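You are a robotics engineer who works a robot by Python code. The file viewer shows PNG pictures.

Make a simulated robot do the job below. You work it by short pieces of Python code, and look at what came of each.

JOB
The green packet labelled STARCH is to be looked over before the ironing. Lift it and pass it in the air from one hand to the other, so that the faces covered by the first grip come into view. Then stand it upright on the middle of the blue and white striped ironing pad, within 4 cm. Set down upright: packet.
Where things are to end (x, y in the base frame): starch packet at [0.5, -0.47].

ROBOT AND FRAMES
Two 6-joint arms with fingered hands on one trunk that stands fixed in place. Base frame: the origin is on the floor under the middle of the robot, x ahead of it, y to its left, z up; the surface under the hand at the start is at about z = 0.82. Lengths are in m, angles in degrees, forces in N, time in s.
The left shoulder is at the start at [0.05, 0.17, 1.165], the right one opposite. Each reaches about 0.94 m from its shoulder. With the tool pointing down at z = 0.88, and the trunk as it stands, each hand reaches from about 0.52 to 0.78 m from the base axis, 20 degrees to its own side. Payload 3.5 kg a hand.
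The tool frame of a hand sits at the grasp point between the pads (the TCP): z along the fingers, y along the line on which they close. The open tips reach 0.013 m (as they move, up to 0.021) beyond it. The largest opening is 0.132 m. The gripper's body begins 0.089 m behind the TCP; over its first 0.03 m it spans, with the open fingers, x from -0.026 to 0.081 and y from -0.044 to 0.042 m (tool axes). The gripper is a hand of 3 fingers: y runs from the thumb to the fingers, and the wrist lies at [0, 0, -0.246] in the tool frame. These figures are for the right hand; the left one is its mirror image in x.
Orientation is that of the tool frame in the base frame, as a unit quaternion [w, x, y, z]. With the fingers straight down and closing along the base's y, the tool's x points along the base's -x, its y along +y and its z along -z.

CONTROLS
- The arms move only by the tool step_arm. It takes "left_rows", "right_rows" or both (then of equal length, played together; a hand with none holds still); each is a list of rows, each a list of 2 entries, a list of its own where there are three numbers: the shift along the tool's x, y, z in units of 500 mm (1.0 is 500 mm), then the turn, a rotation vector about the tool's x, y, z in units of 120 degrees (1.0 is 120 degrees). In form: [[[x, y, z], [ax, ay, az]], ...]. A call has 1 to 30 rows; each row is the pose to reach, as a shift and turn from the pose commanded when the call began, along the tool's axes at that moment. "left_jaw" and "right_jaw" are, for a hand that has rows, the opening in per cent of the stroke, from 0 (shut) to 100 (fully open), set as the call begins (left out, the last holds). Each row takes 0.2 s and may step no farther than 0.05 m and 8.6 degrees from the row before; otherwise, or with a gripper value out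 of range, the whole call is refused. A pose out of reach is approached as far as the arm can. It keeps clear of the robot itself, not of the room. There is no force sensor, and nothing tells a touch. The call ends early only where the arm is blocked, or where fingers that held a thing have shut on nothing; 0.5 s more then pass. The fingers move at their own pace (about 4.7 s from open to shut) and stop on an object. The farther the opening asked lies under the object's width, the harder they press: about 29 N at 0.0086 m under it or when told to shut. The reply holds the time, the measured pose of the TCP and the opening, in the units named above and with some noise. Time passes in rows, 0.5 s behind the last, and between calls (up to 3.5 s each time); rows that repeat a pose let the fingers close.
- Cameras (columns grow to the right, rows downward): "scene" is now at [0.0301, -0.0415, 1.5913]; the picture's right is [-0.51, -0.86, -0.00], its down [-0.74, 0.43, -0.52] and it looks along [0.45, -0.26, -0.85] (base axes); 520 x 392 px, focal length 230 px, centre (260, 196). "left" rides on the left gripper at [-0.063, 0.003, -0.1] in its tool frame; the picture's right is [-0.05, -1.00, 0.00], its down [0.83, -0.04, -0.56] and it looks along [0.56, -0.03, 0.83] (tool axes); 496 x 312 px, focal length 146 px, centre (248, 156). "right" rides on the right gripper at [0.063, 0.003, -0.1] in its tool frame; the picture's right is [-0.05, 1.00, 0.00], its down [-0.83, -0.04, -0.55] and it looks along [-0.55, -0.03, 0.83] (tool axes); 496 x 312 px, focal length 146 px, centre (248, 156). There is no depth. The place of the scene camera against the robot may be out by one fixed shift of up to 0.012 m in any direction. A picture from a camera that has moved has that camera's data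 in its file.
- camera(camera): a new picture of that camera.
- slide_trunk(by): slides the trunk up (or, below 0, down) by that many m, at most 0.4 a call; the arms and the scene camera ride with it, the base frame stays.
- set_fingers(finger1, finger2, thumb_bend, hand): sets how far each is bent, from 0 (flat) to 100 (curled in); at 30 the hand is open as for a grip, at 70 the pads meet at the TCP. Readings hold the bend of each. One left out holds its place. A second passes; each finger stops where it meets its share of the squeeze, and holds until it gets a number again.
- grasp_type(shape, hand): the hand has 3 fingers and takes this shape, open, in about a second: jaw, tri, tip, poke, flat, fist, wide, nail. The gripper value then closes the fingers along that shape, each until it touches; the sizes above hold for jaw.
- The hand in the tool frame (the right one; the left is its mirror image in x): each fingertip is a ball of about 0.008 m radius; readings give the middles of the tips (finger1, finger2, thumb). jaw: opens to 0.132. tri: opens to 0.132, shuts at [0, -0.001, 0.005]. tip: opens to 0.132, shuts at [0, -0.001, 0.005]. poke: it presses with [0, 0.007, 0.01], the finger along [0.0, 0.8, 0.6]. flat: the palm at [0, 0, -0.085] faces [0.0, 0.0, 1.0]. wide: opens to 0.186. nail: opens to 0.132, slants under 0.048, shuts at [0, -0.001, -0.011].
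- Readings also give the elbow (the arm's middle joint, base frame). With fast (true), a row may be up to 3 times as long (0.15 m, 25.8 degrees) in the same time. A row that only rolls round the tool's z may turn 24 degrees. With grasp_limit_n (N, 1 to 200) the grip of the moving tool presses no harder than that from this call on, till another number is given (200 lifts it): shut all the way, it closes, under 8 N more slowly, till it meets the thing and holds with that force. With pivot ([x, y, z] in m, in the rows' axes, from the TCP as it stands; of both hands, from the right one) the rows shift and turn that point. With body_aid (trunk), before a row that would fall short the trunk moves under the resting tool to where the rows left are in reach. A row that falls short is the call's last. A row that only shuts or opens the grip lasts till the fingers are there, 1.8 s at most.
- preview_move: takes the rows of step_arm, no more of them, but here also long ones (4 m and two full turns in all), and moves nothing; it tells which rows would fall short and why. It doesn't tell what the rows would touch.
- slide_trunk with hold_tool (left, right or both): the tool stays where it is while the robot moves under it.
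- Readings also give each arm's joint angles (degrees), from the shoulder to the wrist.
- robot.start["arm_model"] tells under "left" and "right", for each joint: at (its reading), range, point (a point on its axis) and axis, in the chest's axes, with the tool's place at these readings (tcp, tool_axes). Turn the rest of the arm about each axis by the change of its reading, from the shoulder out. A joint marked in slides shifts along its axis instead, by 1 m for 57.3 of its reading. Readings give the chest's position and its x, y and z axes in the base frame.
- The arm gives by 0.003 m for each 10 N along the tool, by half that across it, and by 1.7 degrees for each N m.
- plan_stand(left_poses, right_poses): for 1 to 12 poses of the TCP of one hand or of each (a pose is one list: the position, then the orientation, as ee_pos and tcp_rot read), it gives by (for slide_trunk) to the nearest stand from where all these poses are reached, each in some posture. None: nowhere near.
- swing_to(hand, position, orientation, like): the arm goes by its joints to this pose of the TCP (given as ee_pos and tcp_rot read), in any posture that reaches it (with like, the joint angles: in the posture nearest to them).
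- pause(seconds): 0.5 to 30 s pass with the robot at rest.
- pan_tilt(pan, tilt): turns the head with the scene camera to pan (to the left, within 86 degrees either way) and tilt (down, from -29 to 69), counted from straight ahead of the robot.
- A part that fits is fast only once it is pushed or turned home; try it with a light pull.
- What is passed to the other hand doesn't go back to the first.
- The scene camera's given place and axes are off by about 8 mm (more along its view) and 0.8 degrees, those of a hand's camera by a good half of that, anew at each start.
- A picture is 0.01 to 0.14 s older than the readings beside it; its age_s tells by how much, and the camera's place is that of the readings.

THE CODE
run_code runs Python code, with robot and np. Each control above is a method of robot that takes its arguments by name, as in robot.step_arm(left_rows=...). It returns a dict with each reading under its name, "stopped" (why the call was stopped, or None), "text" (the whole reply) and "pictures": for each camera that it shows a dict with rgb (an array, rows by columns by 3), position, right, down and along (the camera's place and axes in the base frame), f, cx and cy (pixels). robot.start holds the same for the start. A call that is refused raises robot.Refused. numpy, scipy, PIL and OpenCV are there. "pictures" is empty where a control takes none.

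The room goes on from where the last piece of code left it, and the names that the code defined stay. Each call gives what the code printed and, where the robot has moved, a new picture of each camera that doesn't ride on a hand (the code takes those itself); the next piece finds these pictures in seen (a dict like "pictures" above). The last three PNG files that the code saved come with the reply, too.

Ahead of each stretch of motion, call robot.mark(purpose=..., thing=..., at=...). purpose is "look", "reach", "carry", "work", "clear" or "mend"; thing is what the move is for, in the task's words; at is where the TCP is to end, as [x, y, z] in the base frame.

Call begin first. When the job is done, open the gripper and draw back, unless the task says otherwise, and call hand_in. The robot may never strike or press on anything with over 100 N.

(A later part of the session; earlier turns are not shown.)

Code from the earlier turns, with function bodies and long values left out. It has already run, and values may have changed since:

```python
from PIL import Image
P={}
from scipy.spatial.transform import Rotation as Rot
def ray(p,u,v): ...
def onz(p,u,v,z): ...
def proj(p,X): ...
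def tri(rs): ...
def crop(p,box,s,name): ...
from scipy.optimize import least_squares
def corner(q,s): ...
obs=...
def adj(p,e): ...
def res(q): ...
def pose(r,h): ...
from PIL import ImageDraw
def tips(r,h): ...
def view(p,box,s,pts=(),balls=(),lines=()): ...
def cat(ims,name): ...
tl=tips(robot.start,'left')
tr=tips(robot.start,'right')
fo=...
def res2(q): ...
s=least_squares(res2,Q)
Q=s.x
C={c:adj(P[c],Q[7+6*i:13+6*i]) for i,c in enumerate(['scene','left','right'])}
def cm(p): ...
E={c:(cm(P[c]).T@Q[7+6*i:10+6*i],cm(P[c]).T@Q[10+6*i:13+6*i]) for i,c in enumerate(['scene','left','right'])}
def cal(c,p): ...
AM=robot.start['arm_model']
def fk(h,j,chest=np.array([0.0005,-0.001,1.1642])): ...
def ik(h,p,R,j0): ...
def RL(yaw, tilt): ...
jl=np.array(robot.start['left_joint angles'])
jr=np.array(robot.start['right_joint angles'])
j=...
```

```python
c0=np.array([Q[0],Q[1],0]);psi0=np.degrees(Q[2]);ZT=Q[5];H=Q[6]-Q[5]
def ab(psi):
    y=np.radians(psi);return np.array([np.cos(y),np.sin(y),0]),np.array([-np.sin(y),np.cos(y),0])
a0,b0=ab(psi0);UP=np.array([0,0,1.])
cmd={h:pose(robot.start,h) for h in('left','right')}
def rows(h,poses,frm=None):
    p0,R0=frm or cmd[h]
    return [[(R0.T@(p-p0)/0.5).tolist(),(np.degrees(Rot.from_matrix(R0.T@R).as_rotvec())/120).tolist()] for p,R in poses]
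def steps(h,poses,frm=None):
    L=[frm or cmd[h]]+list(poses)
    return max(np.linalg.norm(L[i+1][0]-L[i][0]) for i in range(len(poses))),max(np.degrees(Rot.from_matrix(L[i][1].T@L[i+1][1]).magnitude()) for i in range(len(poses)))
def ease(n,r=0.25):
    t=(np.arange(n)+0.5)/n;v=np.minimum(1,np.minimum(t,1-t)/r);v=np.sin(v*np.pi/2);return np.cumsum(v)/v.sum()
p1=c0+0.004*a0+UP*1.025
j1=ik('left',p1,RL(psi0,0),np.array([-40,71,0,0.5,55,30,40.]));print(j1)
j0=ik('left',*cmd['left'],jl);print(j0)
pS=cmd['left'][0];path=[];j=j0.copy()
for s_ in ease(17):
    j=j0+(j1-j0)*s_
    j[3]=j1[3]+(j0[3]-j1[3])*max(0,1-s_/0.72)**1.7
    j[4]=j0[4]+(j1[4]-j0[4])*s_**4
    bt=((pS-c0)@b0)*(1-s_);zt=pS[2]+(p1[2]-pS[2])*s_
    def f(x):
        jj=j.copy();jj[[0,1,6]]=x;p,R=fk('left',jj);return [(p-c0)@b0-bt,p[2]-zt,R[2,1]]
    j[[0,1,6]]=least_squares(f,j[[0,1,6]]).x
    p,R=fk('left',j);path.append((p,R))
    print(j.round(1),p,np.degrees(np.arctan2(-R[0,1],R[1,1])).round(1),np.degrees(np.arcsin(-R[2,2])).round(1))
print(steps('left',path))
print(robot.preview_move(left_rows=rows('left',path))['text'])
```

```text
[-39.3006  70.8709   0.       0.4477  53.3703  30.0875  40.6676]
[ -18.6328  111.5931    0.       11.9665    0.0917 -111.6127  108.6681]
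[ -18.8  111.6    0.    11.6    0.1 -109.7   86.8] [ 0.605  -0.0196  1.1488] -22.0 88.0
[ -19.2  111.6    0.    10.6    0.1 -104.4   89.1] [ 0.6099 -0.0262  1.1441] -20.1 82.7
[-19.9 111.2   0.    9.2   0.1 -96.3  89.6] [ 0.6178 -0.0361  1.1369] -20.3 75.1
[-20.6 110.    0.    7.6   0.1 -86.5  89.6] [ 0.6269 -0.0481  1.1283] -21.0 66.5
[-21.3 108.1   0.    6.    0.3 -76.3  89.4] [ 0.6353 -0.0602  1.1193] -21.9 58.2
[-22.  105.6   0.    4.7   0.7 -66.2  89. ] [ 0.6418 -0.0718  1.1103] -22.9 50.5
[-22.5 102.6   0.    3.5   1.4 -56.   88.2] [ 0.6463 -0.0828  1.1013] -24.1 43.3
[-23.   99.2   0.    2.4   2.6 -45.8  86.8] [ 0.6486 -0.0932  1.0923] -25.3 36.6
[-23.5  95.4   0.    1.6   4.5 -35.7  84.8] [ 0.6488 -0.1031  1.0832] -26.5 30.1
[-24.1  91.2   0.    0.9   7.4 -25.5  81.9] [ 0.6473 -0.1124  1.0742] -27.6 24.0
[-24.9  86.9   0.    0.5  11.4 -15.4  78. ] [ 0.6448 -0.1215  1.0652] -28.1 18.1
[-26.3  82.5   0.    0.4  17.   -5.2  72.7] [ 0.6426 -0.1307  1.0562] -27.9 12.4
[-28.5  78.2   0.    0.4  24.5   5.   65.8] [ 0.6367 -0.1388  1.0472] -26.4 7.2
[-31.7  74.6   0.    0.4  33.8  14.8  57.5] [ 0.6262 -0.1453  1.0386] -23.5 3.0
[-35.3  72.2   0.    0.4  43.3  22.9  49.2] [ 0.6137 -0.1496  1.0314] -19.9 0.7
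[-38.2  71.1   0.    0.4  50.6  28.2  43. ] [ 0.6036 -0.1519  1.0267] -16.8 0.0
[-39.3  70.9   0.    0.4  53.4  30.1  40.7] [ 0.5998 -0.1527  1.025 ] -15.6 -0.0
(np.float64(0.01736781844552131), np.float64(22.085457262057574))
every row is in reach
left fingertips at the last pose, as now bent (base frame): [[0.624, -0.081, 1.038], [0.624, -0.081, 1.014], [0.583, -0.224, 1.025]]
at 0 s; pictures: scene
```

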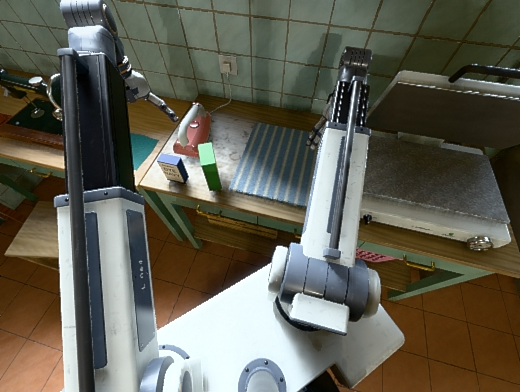

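```python
path=[]
for s_ in ease(18,0.22):
    j=j0+(j1-j0)*s_;tot=j[4]+j[6]
    j[3]=j1[3]+(j0[3]-j1[3])*max(0,1-s_/0.72)**1.7
    j[4]=j0[4]+(j1[4]-j0[4])*s_**4;j[6]=tot-j[4]
    bt=((pS-c0)@b0)*(1-s_);zt=pS[2]+(p1[2]-pS[2])*s_
    def f(x):
        jj=j.copy();jj[[0,1]]=x;p,R=fk('left',jj);return [(p-c0)@b0-bt,p[2]-zt]
    j[[0,1]]=least_squares(f,j[[0,1]]).x
    p,R=fk('left',j);path.append((p,R))
    print(j.round(1),p,np.degrees(np.arctan2(-R[0,1],R[1,1])).round(1),np.degrees(np.arcsin(-R[2,2])).round(1),np.degrees(np.arcsin(R[2,1])).round(1))
print(steps('left',path))
hL=0.070;dL=0.013
gL=c0-dL*a0+UP*(ZT+hL)
desc=[(p1+(gL-p1)*t,RL(psi0,0)) for t in (0.25,0.5,0.75,1)]
psiH=-46;aH,bH=ab(psiH);cH=np.array([0.56,-0.33,0]);hoL=cH-dL*aH+UP*(ZT+hL+0.10)
more=[(gL+UP*0.04,RL(psi0,0)),((gL+hoL)/2+UP*0.04,RL(-31,0)),(hoL,RL(psiH,0)),(hoL-0.075*aH-0.01*UP,RL(psiH,0))]
print(robot.preview_move(left_rows=rows('left',path+desc+more))['text'])
j=j1
for p,R in desc+more:
    j=ik('left',p,R,j);print(j.round(1))
```

```text
[ -18.8  111.6    0.    11.6    0.1 -109.8  108.5] [ 0.605  -0.0196  1.1489] -0.4 88.1 -0.7
[ -19.2  111.6    0.    10.6    0.1 -104.5  107.9] [ 0.6098 -0.026   1.1442] -1.5 82.8 -2.3
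[-19.8 111.2   0.    9.3   0.1 -96.7 107.1] [ 0.6174 -0.0356  1.1373] -3.3 75.4 -4.4
[-20.5 110.1   0.    7.7   0.1 -87.5 106.1] [ 0.626  -0.0469  1.1292] -5.7 67.3 -6.3
[-21.2 108.5   0.    6.3   0.3 -78.2 105. ] [ 0.6339 -0.0581  1.1209] -8.2 59.6 -7.8
[-21.8 106.3   0.    5.    0.5 -68.8 103.8] [ 0.6403 -0.0689  1.1126] -10.9 52.4 -8.9
[-22.3 103.7   0.    3.9   1.1 -59.5 102.3] [ 0.645  -0.0792  1.1043] -13.7 45.7 -9.6
[-22.8 100.7   0.    2.8   2.  -50.1 100.4] [ 0.6479 -0.0889  1.096 ] -16.5 39.3 -10.0
[-23.2  97.3   0.    2.    3.4 -40.8  98. ] [ 0.649  -0.0982  1.0878] -19.2 33.3 -10.1
[-23.7  93.7   0.    1.3   5.6 -31.4  94.9] [ 0.6484 -0.1071  1.0795] -21.8 27.5 -9.9
[-24.3  89.8   0.    0.8   8.6 -22.1  90.9] [ 0.6465 -0.1155  1.0712] -24.0 22.0 -9.4
[-25.2  85.7   0.    0.5  12.7 -12.7  85.8] [ 0.6441 -0.1239  1.0629] -25.6 16.6 -8.7
[-26.6  81.7   0.    0.4  18.2  -3.4  79.3] [ 0.6419 -0.1322  1.0546] -26.2 11.4 -7.6
[-28.8  77.8   0.    0.4  25.4   6.   71.2] [ 0.6359 -0.1395  1.0463] -25.5 6.7 -6.1
[-31.9  74.4   0.    0.4  34.2  15.2  61.3] [ 0.6256 -0.1455  1.0382] -23.2 2.8 -4.2
[-35.4  72.2   0.    0.4  43.5  23.   51.3] [ 0.6135 -0.1497  1.0313] -19.8 0.6 -2.2
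[-38.2  71.1   0.    0.4  50.7  28.2  43.6] [ 0.6036 -0.1519  1.0266] -16.8 0.0 -0.6
[-39.3  70.9   0.    0.4  53.4  30.1  40.7] [ 0.5998 -0.1527  1.025 ] -15.6 -0.0 -0.0
(np.float64(0.016367648258598003), np.float64(8.296791943735998))
left hand would fall short: row 21, 22, 23, 24, 26 (row 21: the arm would meet the robot's body; short by 0.022 m and 0.0 degrees; the last pose is in reach with the trunk moved by -0.4 m; with body_aid the robot looks for a place from which the rows are in reach)
left fingertips at the last pose, as now bent (base frame): [[0.555, -0.217, 0.994], [0.555, -0.217, 0.97], [0.447, -0.32, 0.981]]
[-39.5  66.6   0.    0.9  48.2  33.   46.8]
[-39.8  62.4   0.    1.6  44.2  36.   51.8]
[-40.1  58.5   0.    2.3  41.1  39.   55.9]
[-40.3  54.8   0.    3.2  38.7  42.   59.2]
[-40.3  59.    0.    1.9  41.8  38.9  55.1]
[-42.1  66.    0.    1.8  25.9  26.3  66.5]
[-43.5  69.1   0.    3.8  -7.   21.   96.6]
[-43.   64.2   0.    0.1  -6.9  25.9  96.2]
at 0 s; pictures: scene
```

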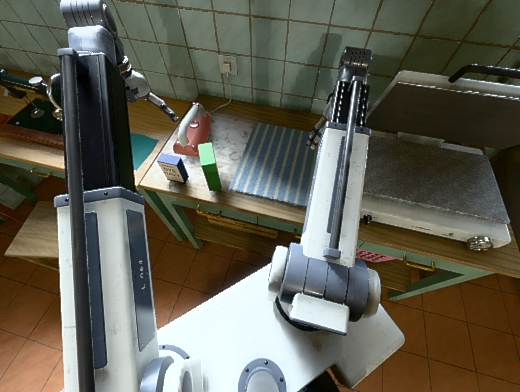

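```python
def RR(psi): # right tool straight down, thumb toward +a (far), fingers toward -a (near)
    a,b=ab(psi);Y=-a;z=-UP;return np.stack([np.cross(Y,z),Y,z],1)
for cx,cy,ps,lift in [(0.56,-0.33,-46,0.12),(0.575,-0.34,-46,0.12),(0.58,-0.35,-46,0.12)]:
    aH,bH=ab(ps);cH=np.array([cx,cy,0]);hoL=cH-dL*aH+UP*(ZT+hL+lift)
    pa=gL+UP*0.12
    more=[(pa,RL(psi0,0)),((pa+hoL)/2,RL(-31,0)),(hoL,RL(ps,0))]+[(hoL-d*aH,RL(ps,0)) for d in (0.04,0.06,0.07,0.08)]
    print(robot.preview_move(left_rows=rows('left',path+more))['text'])
    j=j1
    for p,R in more:
        j=ik('left',p,R,j);print(j.round(1))
    gR=cH+UP*(ZT+lift+H-0.02)
    pr=[(gR+UP*0.05,RR(ps)),(gR,RR(ps)),(np.array([0.5,-0.47,0.97]),RR(ps)),(np.array([0.5,-0.47,1.08]),RR(ps))]
    print(robot.preview_move(right_rows=rows('right',pr))['text'])
    j=jr
    for p,R in pr:
        j=ik('right',p,R,j);print(j.round(1))
    Lp=path+more[:3]+[more[2]]*2;Rp=[cmd['right']]*21+pr[:2]
    print('both',robot.preview_move(left_rows=rows('left',Lp),right_rows=rows('right',Rp))['text'])
```

```text
left hand would fall short: row 19, 24, 25 (row 19: joint 3 at its end (1 is at the shoulder); short by 0.017 m and 0.0 degrees; the last pose is in reach with the trunk moved by -0.4 m; with body_aid the robot looks for a place from which the rows are in reach)
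left fingertips at the last pose, as now bent (base frame): [[0.551, -0.213, 1.024], [0.551, -0.213, 1.0], [0.443, -0.316, 1.011]]
[-40.3  68.4   0.   -0.1  51.4  32.3  43.3]
[-42.1  69.6   0.    1.2  29.5  23.1  62.5]
[-43.5  71.3   0.    3.5  -7.8  18.8  97.4]
[-43.2  69.7   0.    1.3  -7.9  20.5  97.4]
[-43.1  68.7   0.    0.2  -8.   21.4  97.4]
[-43.   68.2   0.   -0.3  -8.   21.9  97.4]
[-42.9  67.7   0.   -0.8  -8.   22.4  97.4]
every row is in reach
right fingertips at the last pose, as now bent (base frame): [[0.438, -0.424, 1.077], [0.456, -0.407, 1.077], [0.551, -0.523, 1.078]]
[  17.4  111.3    0.     8.8    0.  -111.3 -151.4]
[  17.4  106.5    0.     7.9    0.  -106.6 -151.4]
[  33.6   95.4    0.     7.1    0.   -95.4 -167.6]
[  33.7  106.5    0.     8.3    0.  -106.6 -167.6]
both left hand would fall short: row 19 (row 19: joint 3 at its end (1 is at the shoulder); short by 0.017 m and 0.0 degrees; another posture of the arm reaches the last pose; with body_aid the robot looks for a place from which the rows are in reach)
left fingertips at the last pose, as now bent (base frame): [[0.607, -0.271, 1.024], [0.607, -0.271, 1.0], [0.499, -0.374, 1.011]]
right fingertips at the last pose, as now bent (base frame): [[0.498, -0.284, 1.075], [0.515, -0.267, 1.075], [0.611, -0.382, 1.076]]
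left hand would fall short: row 19, 25 (row 19: joint 3 at its end (1 is at the shoulder); short by 0.017 m and 0.0 degrees; the last pose is in reach with the trunk moved by 0.05 m; with body_aid the robot looks for a place from which the rows are in reach)
left fingertips at the last pose, as now bent (base frame): [[0.566, -0.223, 1.024], [0.566, -0.223, 1.0], [0.458, -0.326, 1.011]]
[-40.3  68.4   0.   -0.1  51.4  32.3  43.3]
[-41.9  70.    0.    1.7  29.5  22.7  62.4]
[-43.1  72.    0.    4.4  -9.3  18.2  98.8]
[-42.8  70.4   0.    2.3  -9.4  19.8  98.8]
[-42.7  69.6   0.    1.2  -9.4  20.6  98.8]
[-42.6  69.1   0.    0.6  -9.5  21.1  98.8]
[-42.5  68.6   0.    0.1  -9.5  21.6  98.8]
every row is in reach
right fingertips at the last pose, as now bent (base frame): [[0.438, -0.424, 1.077], [0.456, -0.407, 1.077], [0.551, -0.523, 1.078]]
[  17.9  110.7    0.     9.8    0.  -110.7 -151.9]
[  17.9  106.     0.     8.9    0.  -106.1 -151.9]
[  33.6   95.4    0.     7.1    0.   -95.4 -167.6]
[  33.7  106.5    0.     8.3    0.  -106.6 -167.6]
both left hand would fall short: row 19 (row 19: joint 3 at its end (1 is at the shoulder); short by 0.017 m and 0.0 degrees; another posture of the arm reaches the last pose; with body_aid the robot looks for a place from which the rows are in reach)
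left fingertips at the last pose, as now bent (base frame): [[0.622, -0.281, 1.024], [0.622, -0.281, 1.0], [0.514, -0.384, 1.011]]
right fingertips at the last pose, as now bent (base frame): [[0.513, -0.294, 1.075], [0.53, -0.277, 1.075], [0.625, -0.392, 1.076]]
left hand would fall short: row 19 (row 19: joint 3 at its end (1 is at the shoulder); short by 0.017 m and 0.0 degrees; another posture of the arm reaches the last pose; with body_aid the robot looks for a place from which the rows are in reach)
left fingertips at the last pose, as now bent (base frame): [[0.571, -0.233, 1.024], [0.571, -0.233, 1.0], [0.463, -0.336, 1.011]]
[-40.3  68.4   0.   -0.1  51.4  32.3  43.3]
[-42.2  70.2   0.    1.9  30.4  22.6  61.5]
[-43.6  72.3   0.    5.   -8.   17.8  97.6]
[-43.3  70.9   0.    2.8  -8.1  19.3  97.6]
[-43.2  70.    0.    1.7  -8.1  20.1  97.6]
[-43.2  69.6   0.    1.2  -8.1  20.5  97.6]
[-43.1  69.1   0.    0.7  -8.1  21.   97.6]
every row is in reach
right fingertips at the last pose, as now bent (base frame): [[0.438, -0.424, 1.077], [0.456, -0.407, 1.077], [0.551, -0.523, 1.078]]
[  18.7  110.4    0.    10.2    0.  -110.5 -152.7]
[  18.7  105.8    0.     9.3    0.  -105.8 -152.7]
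[  33.6   95.4    0.     7.1    0.   -95.4 -167.6]
[  33.7  106.5    0.     8.3    0.  -106.6 -167.6]
both left hand would fall short: row 19 (row 19: joint 3 at its end (1 is at the shoulder); short by 0.017 m and 0.0 degrees; another posture of the arm reaches the last pose; with body_aid the robot looks for a place from which the rows are in reach)
left fingertips at the last pose, as now bent (base frame): [[0.627, -0.291, 1.024], [0.627, -0.291, 1.0], [0.519, -0.394, 1.011]]
right fingertips at the last pose, as now bent (base frame): [[0.518, -0.304, 1.075], [0.535, -0.287, 1.075], [0.63, -0.402, 1.076]]
at 0 s; pictures: scene
```

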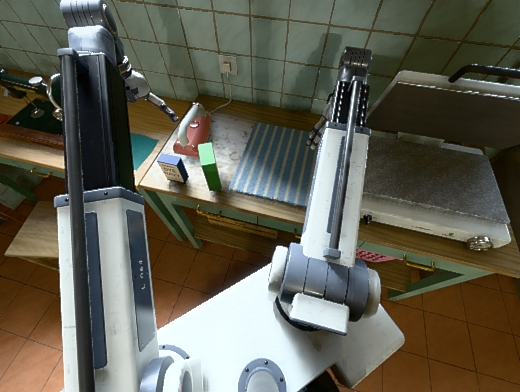

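```python
def move(L=None,R=None,**kw):
    global last
    if L is not None:kw['left_rows']=rows('left',L)
    if R is not None:kw['right_rows']=rows('right',R)
    last=robot.step_arm(**kw)
    if L is not None:cmd['left']=L[-1]
    if R is not None:cmd['right']=R[-1]
    report();return last
def report():
    print(last['text']);print('stopped',last['stopped'])
    for h in cmd:
        p,R=pose(last,h);print(h,'err',p-cmd[h][0],np.degrees(Rot.from_matrix(R@cmd[h][1].T).as_rotvec()))
def boxlines(c,Rb):
    import itertools
    S=list(itertools.product((-1,1),(-1,1),(0,1)));f=lambda s:c+Rb@np.array([s[0]*Q[3]/2,s[1]*Q[4]/2,s[2]*H])
    return [(f(s),f(t)) for s in S for t in S if s<t and sum(x!=y for x,y in zip(s,t))==1]
def Rz(d):return Rot.from_euler('z',d,degrees=True).as_matrix()
def shots():
    return {c:cal(c,robot.camera(camera=c)['pictures'][c]) for c in('scene','left','right')}
robot.mark(purpose='reach',thing='green packet labelled STARCH',at=gL.tolist())
move(L=path,left_jaw=68)
S1=shots();bl=boxlines(c0+UP*ZT,Rz(psi0))
view(S1['left'],(0,0,496,312),3,lines=bl,balls=tips(last,'left')).save('a.png')
view(S1['scene'],(100,80,340,280),5,lines=bl,balls=tips(last,'left')).save('b.png')
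view(S1['right'],(296,100,496,312),5,lines=bl,balls=tips(last,'left')).save('c.png')
```

```text
time_s: 4.1
left_ee_pos: [0.599, -0.1512, 1.0237]
left_tcp_rot: [0.7, 0.097, 0.701, -0.097]
left_grip_width: 0.0884
left_shape: jaw
left_bend: [43.0, 43.0, 44.0]
left_fingertips: [[-0.0119, 0.0519, 0.0048], [0.012, 0.0521, 0.0049], [-0.0005, -0.054, 0.0047]]
left_joint angles: [-39.1, 70.8, 0.0, 0.3, 53.0, 29.9, 41.0]
left_elbow: [0.2892, -0.0241, 1.0566]
right_ee_pos: [0.4132, -0.5284, 1.0285]
right_tcp_rot: [-0.001, 0.001, 1.0, 0.001]
right_grip_width: 0.1321
right_shape: jaw
right_bend: [30.0, 30.0, 30.0]
right_fingertips: [[0.0122, 0.0743, 0.0051], [-0.0116, 0.0744, 0.0047], [-0.0004, -0.0749, 0.0034]]
right_joint angles: [44.6, 102.4, 0.0, 5.8, 0.0, -102.4, -134.6]
right_elbow: [0.3447, -0.4575, 1.2562]
left joints allow a turn about the tool's z of: [210.0, -130.0]
trunk travel left (down, up): [-0.65, 0.06]
chest position: [0.0002, -0.0011, 1.1642]
chest axes: [[1.0, 0.0, -0.0006], [0.0, 1.0, 0.0007], [0.0006, -0.0007, 1.0]]
head pan, tilt: [-30.5, 58.7]
stopped None
left err [-0.0008  0.0015 -0.0013] [ 0.011   0.0803 -0.1876]
right err [0.     0.0002 0.0002] [0.1147 0.1145 0.    ]
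at 4 s; pictures: scene, a.png, b.png, c.png
```

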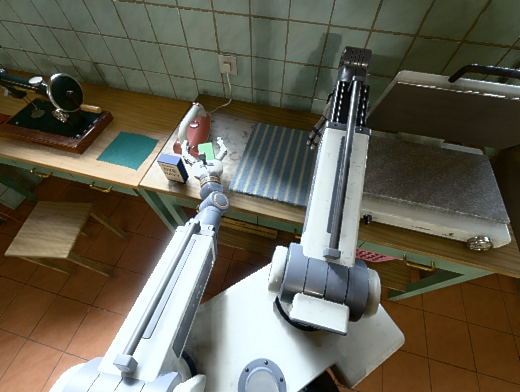

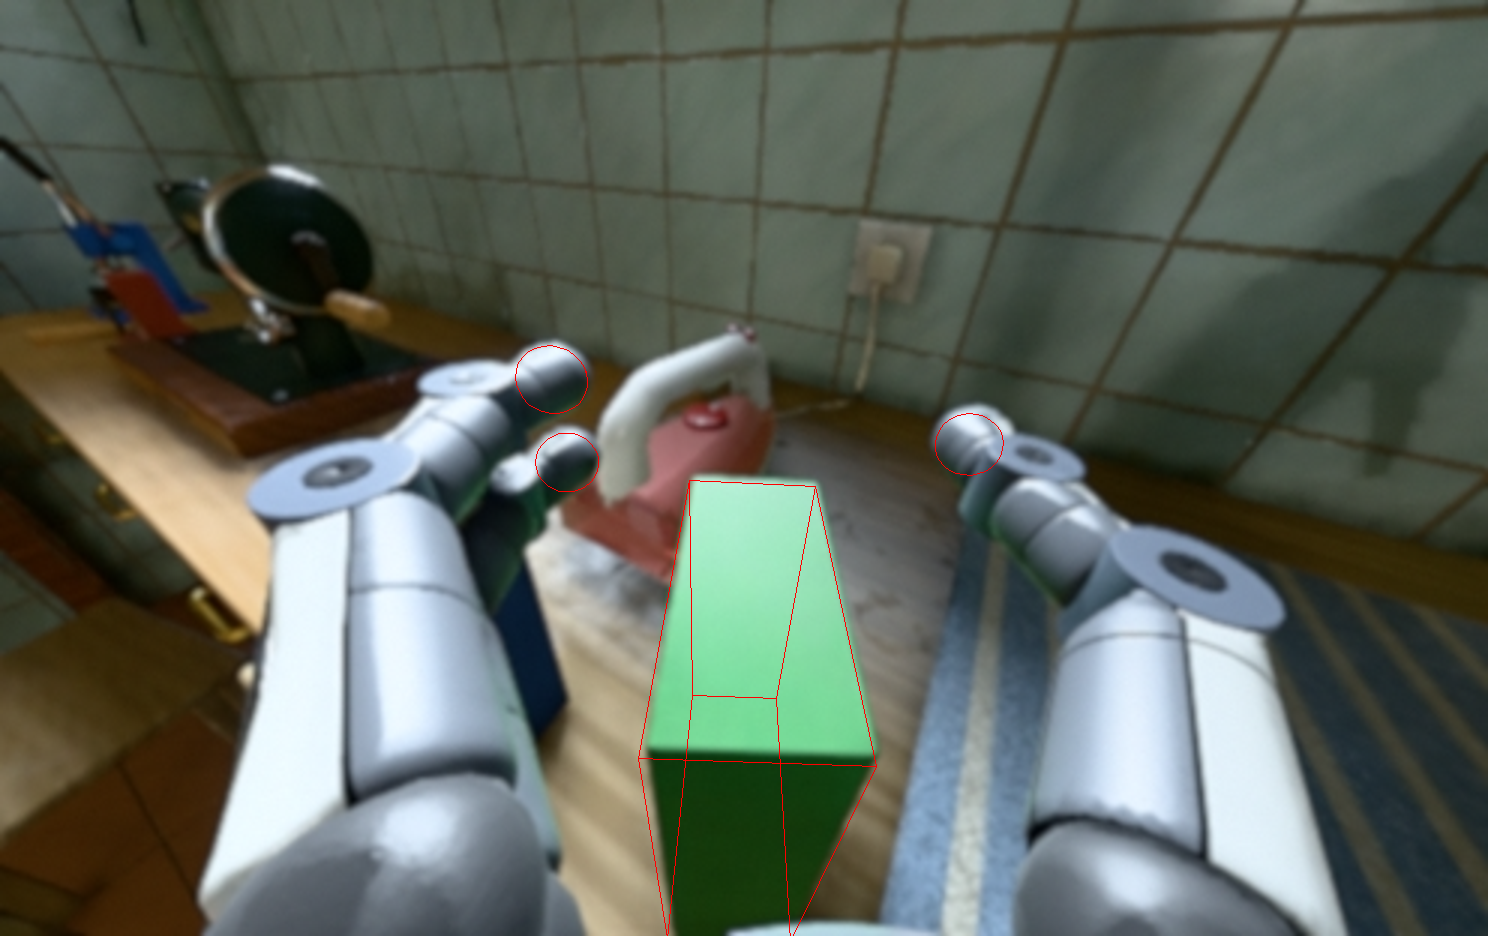

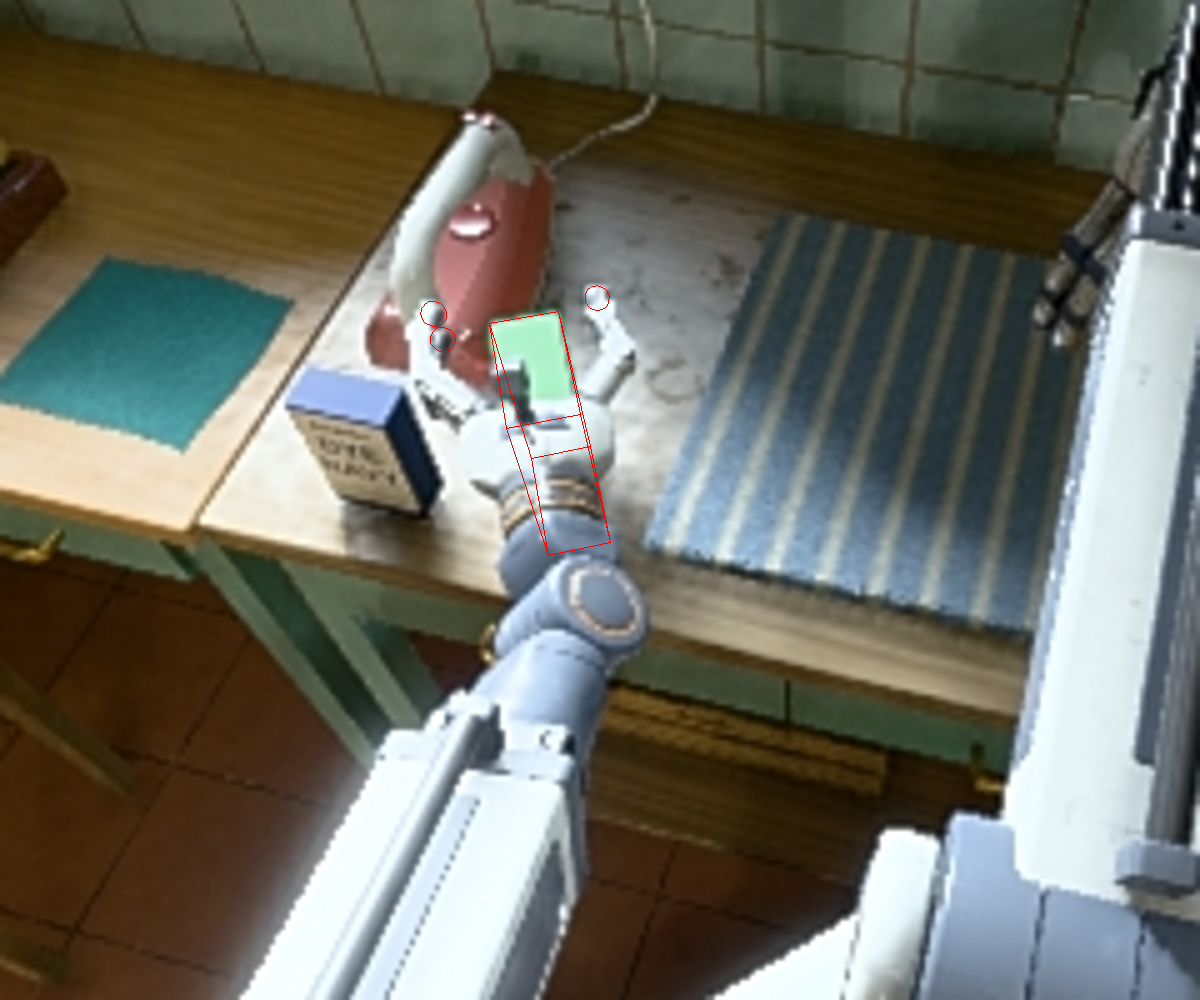

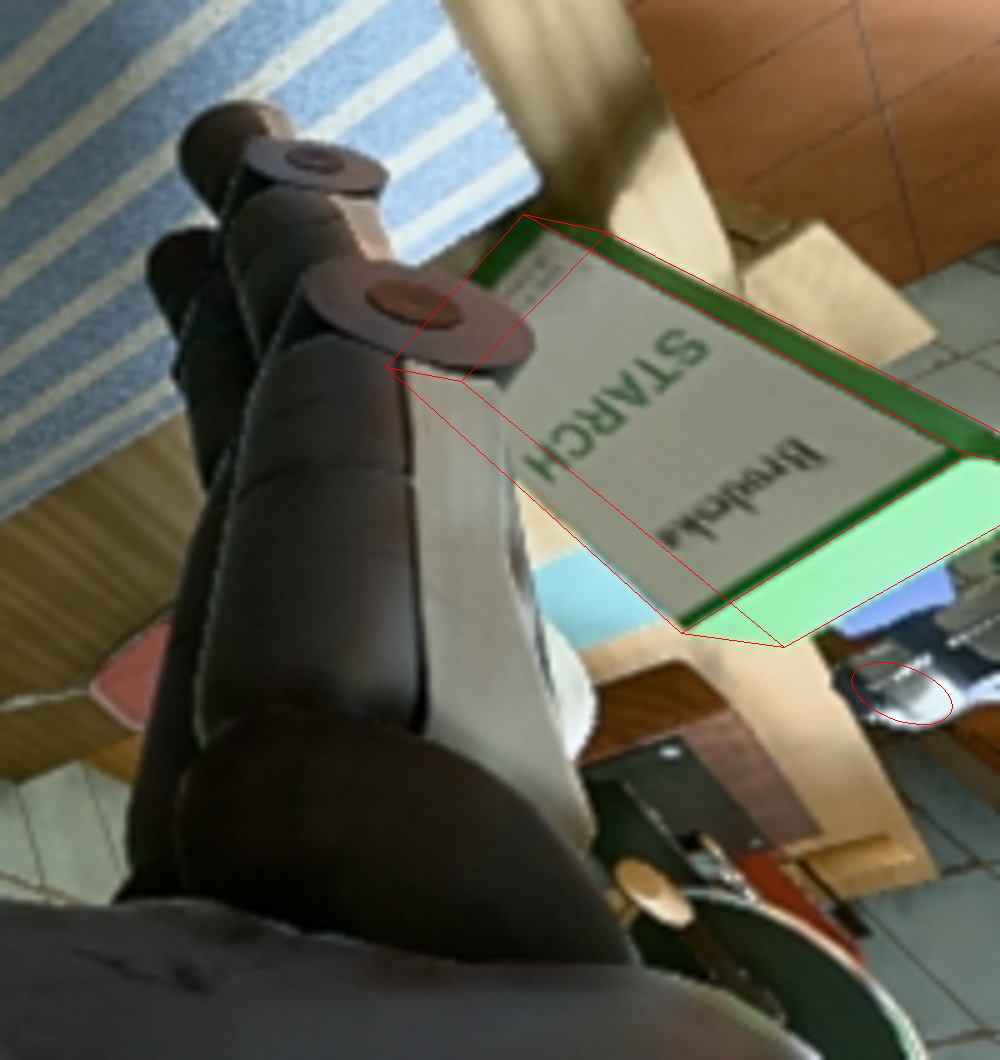

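```python
def trunk(by):
    global last
    z0=last['chest position'][2]
    last=robot.slide_trunk(by=by)
    for h in cmd:cmd[h]=(cmd[h][0]+UP*by,cmd[h][1])
    report()
gL=c0+(0.002-dL)*a0-0.0007*b0+UP*(ZT+hL)
robot.mark(purpose='reach',thing='green packet labelled STARCH',at=gL.tolist())
trunk(-0.10)
S2=shots()
view(S2['left'],(0,0,496,312),3,lines=bl,balls=tips(last,'left')).save('a.png')
view(S2['scene'],(100,50,340,250),5,lines=bl,balls=tips(last,'left')).save('b.png')
view(S2['right'],(0,0,496,312),3,lines=bl,balls=tips(last,'left')).save('c.png')
pA=cmd['left'][0]
desc=[(pA+(gL-pA)*t,RL(psi0,0)) for t in ease(4,0.4)]
print(robot.preview_move(left_rows=rows('left',desc))['text'])
print([ik('left',p+UP*0.1,R,j1).round(1) for p,R in desc])
```

```text
time_s: 5.9
left_ee_pos: [0.5985, -0.1509, 0.9246]
left_tcp_rot: [0.7, 0.096, 0.701, -0.095]
left_grip_width: 0.0884
left_shape: jaw
left_bend: [43.0, 43.0, 44.0]
left_fingertips: [[-0.0119, 0.0519, 0.0048], [0.012, 0.0521, 0.0049], [-0.0005, -0.054, 0.0047]]
left_joint angles: [-39.1, 71.0, 0.0, 0.3, 53.3, 29.8, 40.7]
left_elbow: [0.2882, -0.0239, 0.9599]
right_ee_pos: [0.4121, -0.5289, 0.9303]
right_tcp_rot: [-0.001, 0.001, 1.0, 0.001]
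right_grip_width: 0.1321
right_shape: jaw
right_bend: [30.0, 30.0, 30.0]
right_fingertips: [[0.0122, 0.0743, 0.0051], [-0.0116, 0.0744, 0.0047], [-0.0004, -0.0749, 0.0034]]
right_joint angles: [44.7, 102.5, 0.0, 5.8, 0.0, -102.5, -134.6]
right_elbow: [0.3418, -0.4586, 1.1547]
trunk travel left (down, up): [-0.55, 0.16]
chest position: [0.0015, -0.0017, 1.0643]
chest axes: [[1.0, 0.0, -0.0006], [0.0, 1.0, 0.0008], [0.0006, -0.0008, 1.0]]
head pan, tilt: [-30.5, 58.7]
stopped None
left err [-0.0013  0.0018 -0.0004] [0.0913 0.0693 0.0532]
right err [-0.0011 -0.0003  0.002 ] [0.1147 0.1145 0.    ]
every row is in reach
left fingertips at the last pose, as now bent (base frame): [[0.603, -0.098, 0.904], [0.603, -0.098, 0.88], [0.575, -0.2, 0.892]]
[array([-39.5,  70.1,   0. ,   0.4,  52.5,  30.7,  41.7]), array([-39.8,  68.4,   0. ,   0.4,  50.8,  31.9,  43.8]), array([-40.1,  66.8,   0. ,   0.4,  49.3,  33.2,  45.8]), array([-40.3,  66. ,   0. ,   0.4,  48.6,  33.9,  46.7])]
at 6 s; pictures: scene, a.png, b.png, c.png
```

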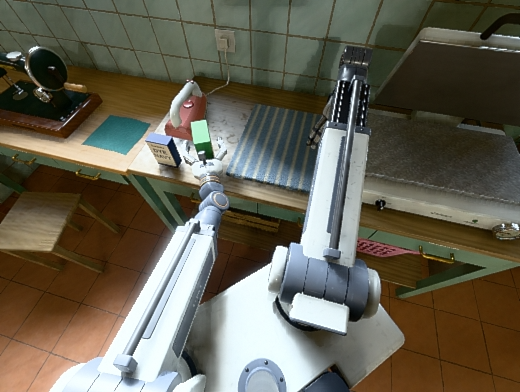

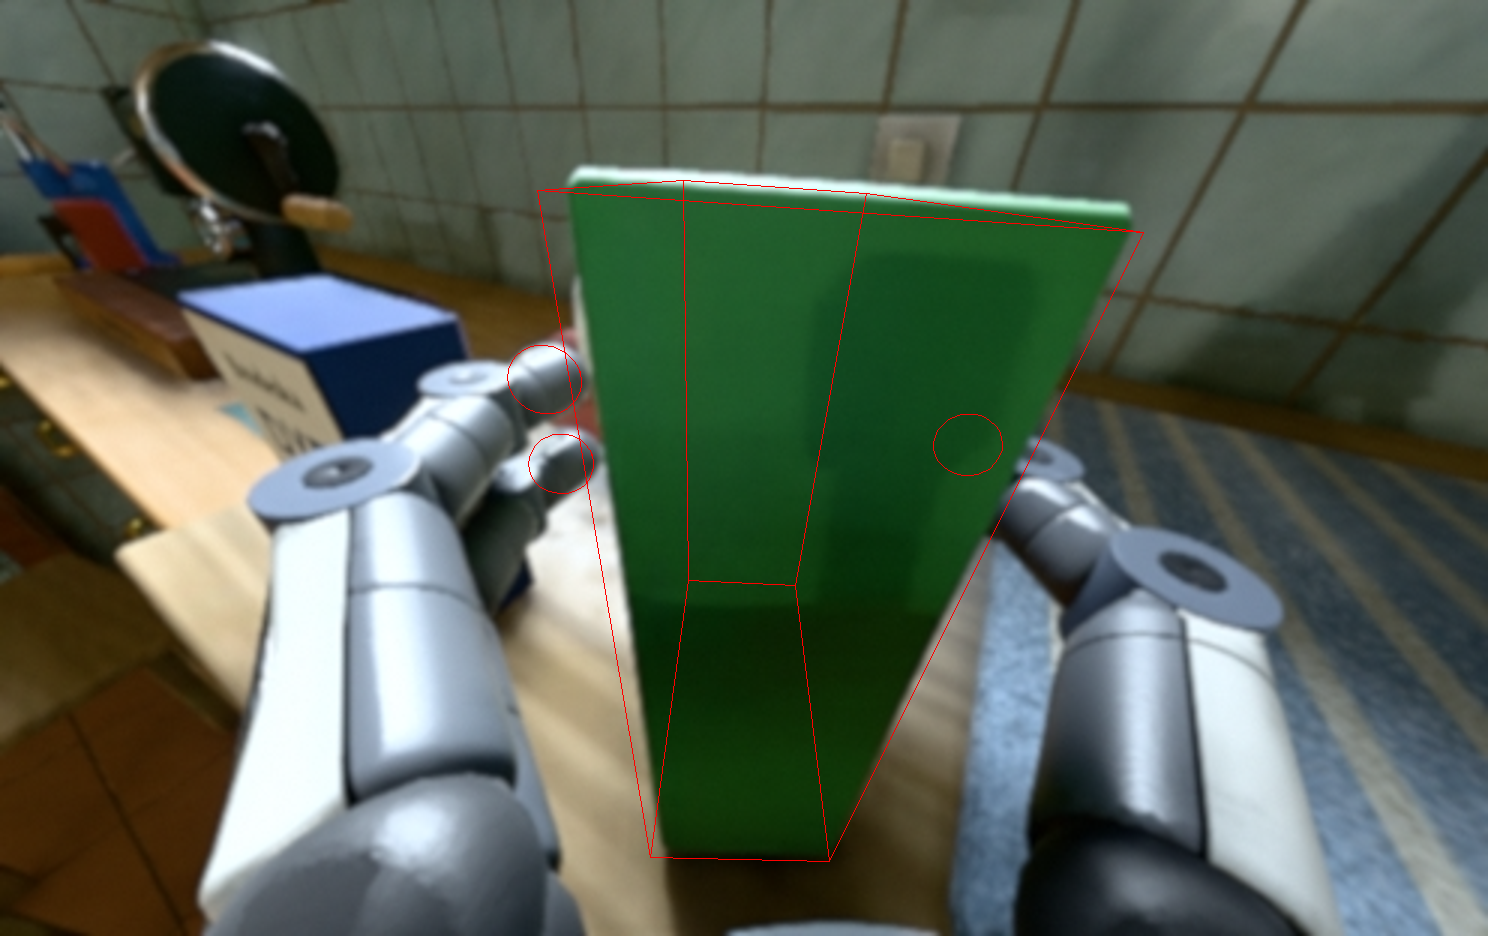

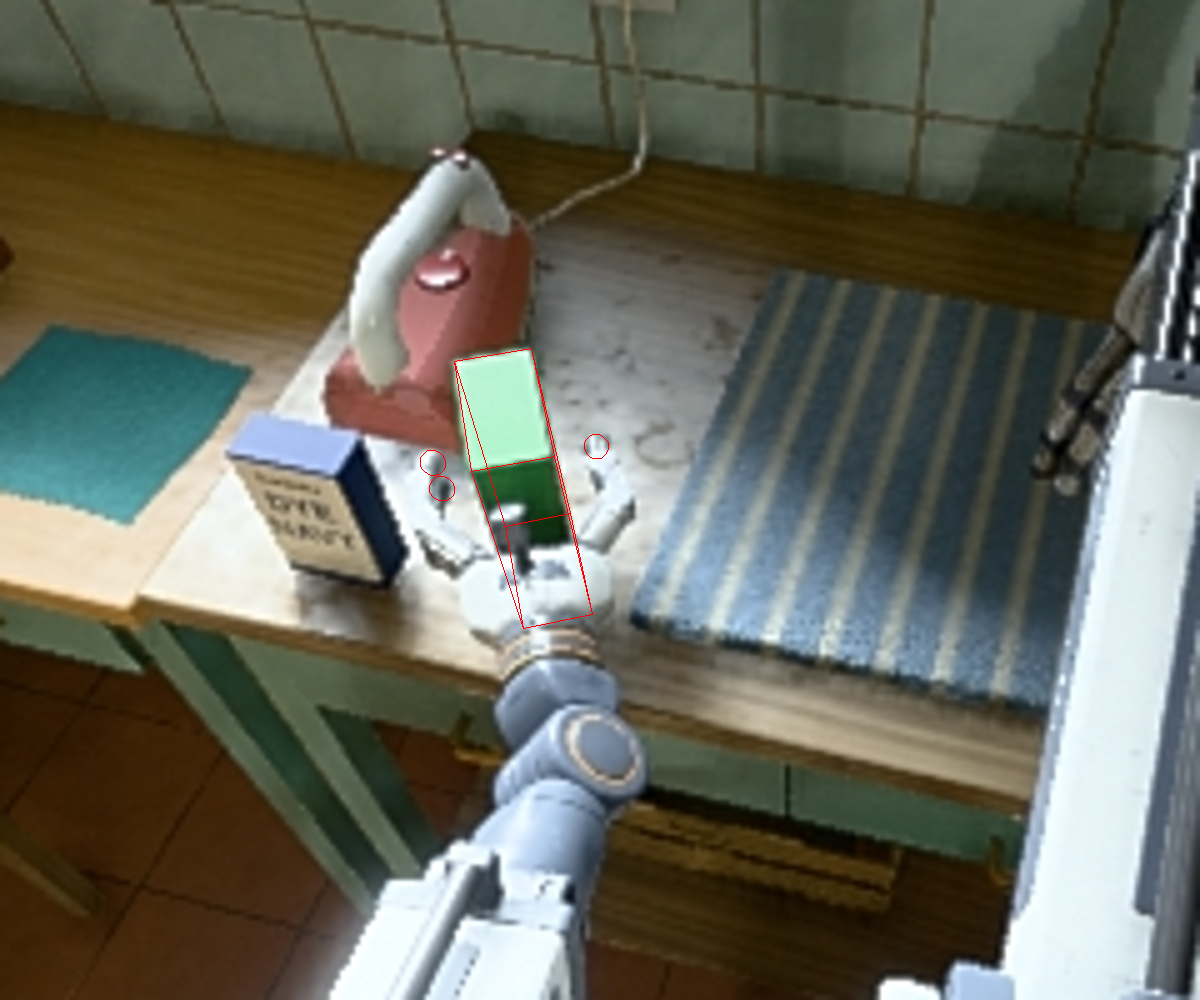

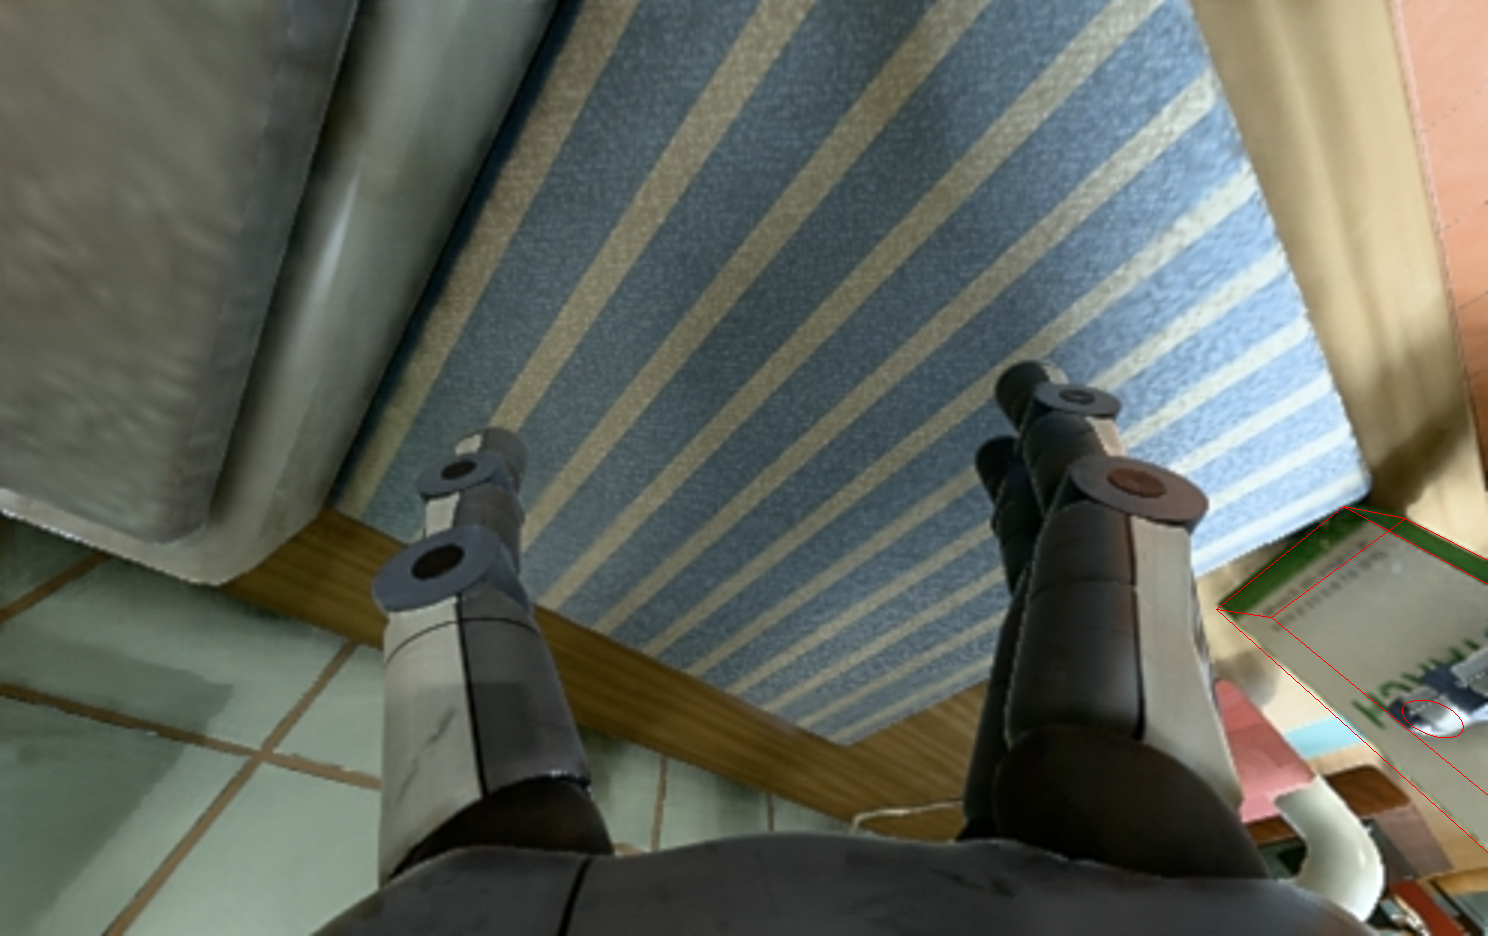

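```python
cmd['left']=(cmd['left'][0]+np.array([-0.001,0.0015,-0.0007]),cmd['left'][1])
gL=c0+(0.002-dL)*a0-0.0002*b0+UP*(ZT+hL+0.001)
pA=cmd['left'][0]
desc=[(pA+(gL-pA)*t,RL(psi0,0)) for t in ease(4,0.4)]
move(L=desc+[desc[-1]]*4,left_jaw=0,grasp_limit_n=20)
graspL=last
S3=shots()
view(S3['left'],(0,0,496,312),3,lines=bl,balls=tips(last,'left')).save('a.png')
view(S3['scene'],(100,50,340,250),5,lines=bl,balls=tips(last,'left')).save('b.png')
view(S3['right'],(346,130,496,312),6,lines=bl,balls=tips(last,'left')).save('c.png')
```

```text
time_s: 8.5
left_ee_pos: [0.586, -0.1489, 0.8914]
left_tcp_rot: [0.7, 0.097, 0.701, -0.096]
left_grip_width: 0.0448
left_shape: jaw
left_bend: [57.0, 57.0, 57.0]
left_fingertips: [[-0.012, 0.0302, 0.0053], [0.0113, 0.0304, 0.0055], [-0.0004, -0.0302, 0.0034]]
left_joint angles: [-40.1, 66.4, 0.0, 0.3, 48.7, 33.3, 46.4]
left_elbow: [0.2777, -0.0217, 0.9358]
right_ee_pos: [0.4132, -0.5283, 0.9282]
right_tcp_rot: [-0.001, 0.001, 1.0, 0.001]
right_grip_width: 0.1321
right_shape: jaw
right_bend: [30.0, 30.0, 30.0]
right_fingertips: [[0.0122, 0.0743, 0.0051], [-0.0116, 0.0744, 0.0047], [-0.0004, -0.0749, 0.0034]]
right_joint angles: [44.7, 102.4, 0.0, 5.8, 0.0, -102.5, -134.6]
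right_elbow: [0.3414, -0.4596, 1.1552]
left joints allow a turn about the tool's z of: [220.0, -120.0]
trunk travel left (down, up): [-0.55, 0.16]
chest position: [0.0016, -0.0017, 1.0642]
chest axes: [[1.0, 0.0, -0.0007], [0.0, 1.0, 0.0008], [0.0007, -0.0008, 1.0]]
head pan, tilt: [-30.5, 58.7]
stopped None
left err [ 0.0007 -0.0001 -0.0009] [ 0.0913  0.0693 -0.1074]
right err [ 0.      0.0003 -0.0001] [0.1147 0.1145 0.    ]
at 9 s; pictures: scene, a.png, b.png, c.png
```

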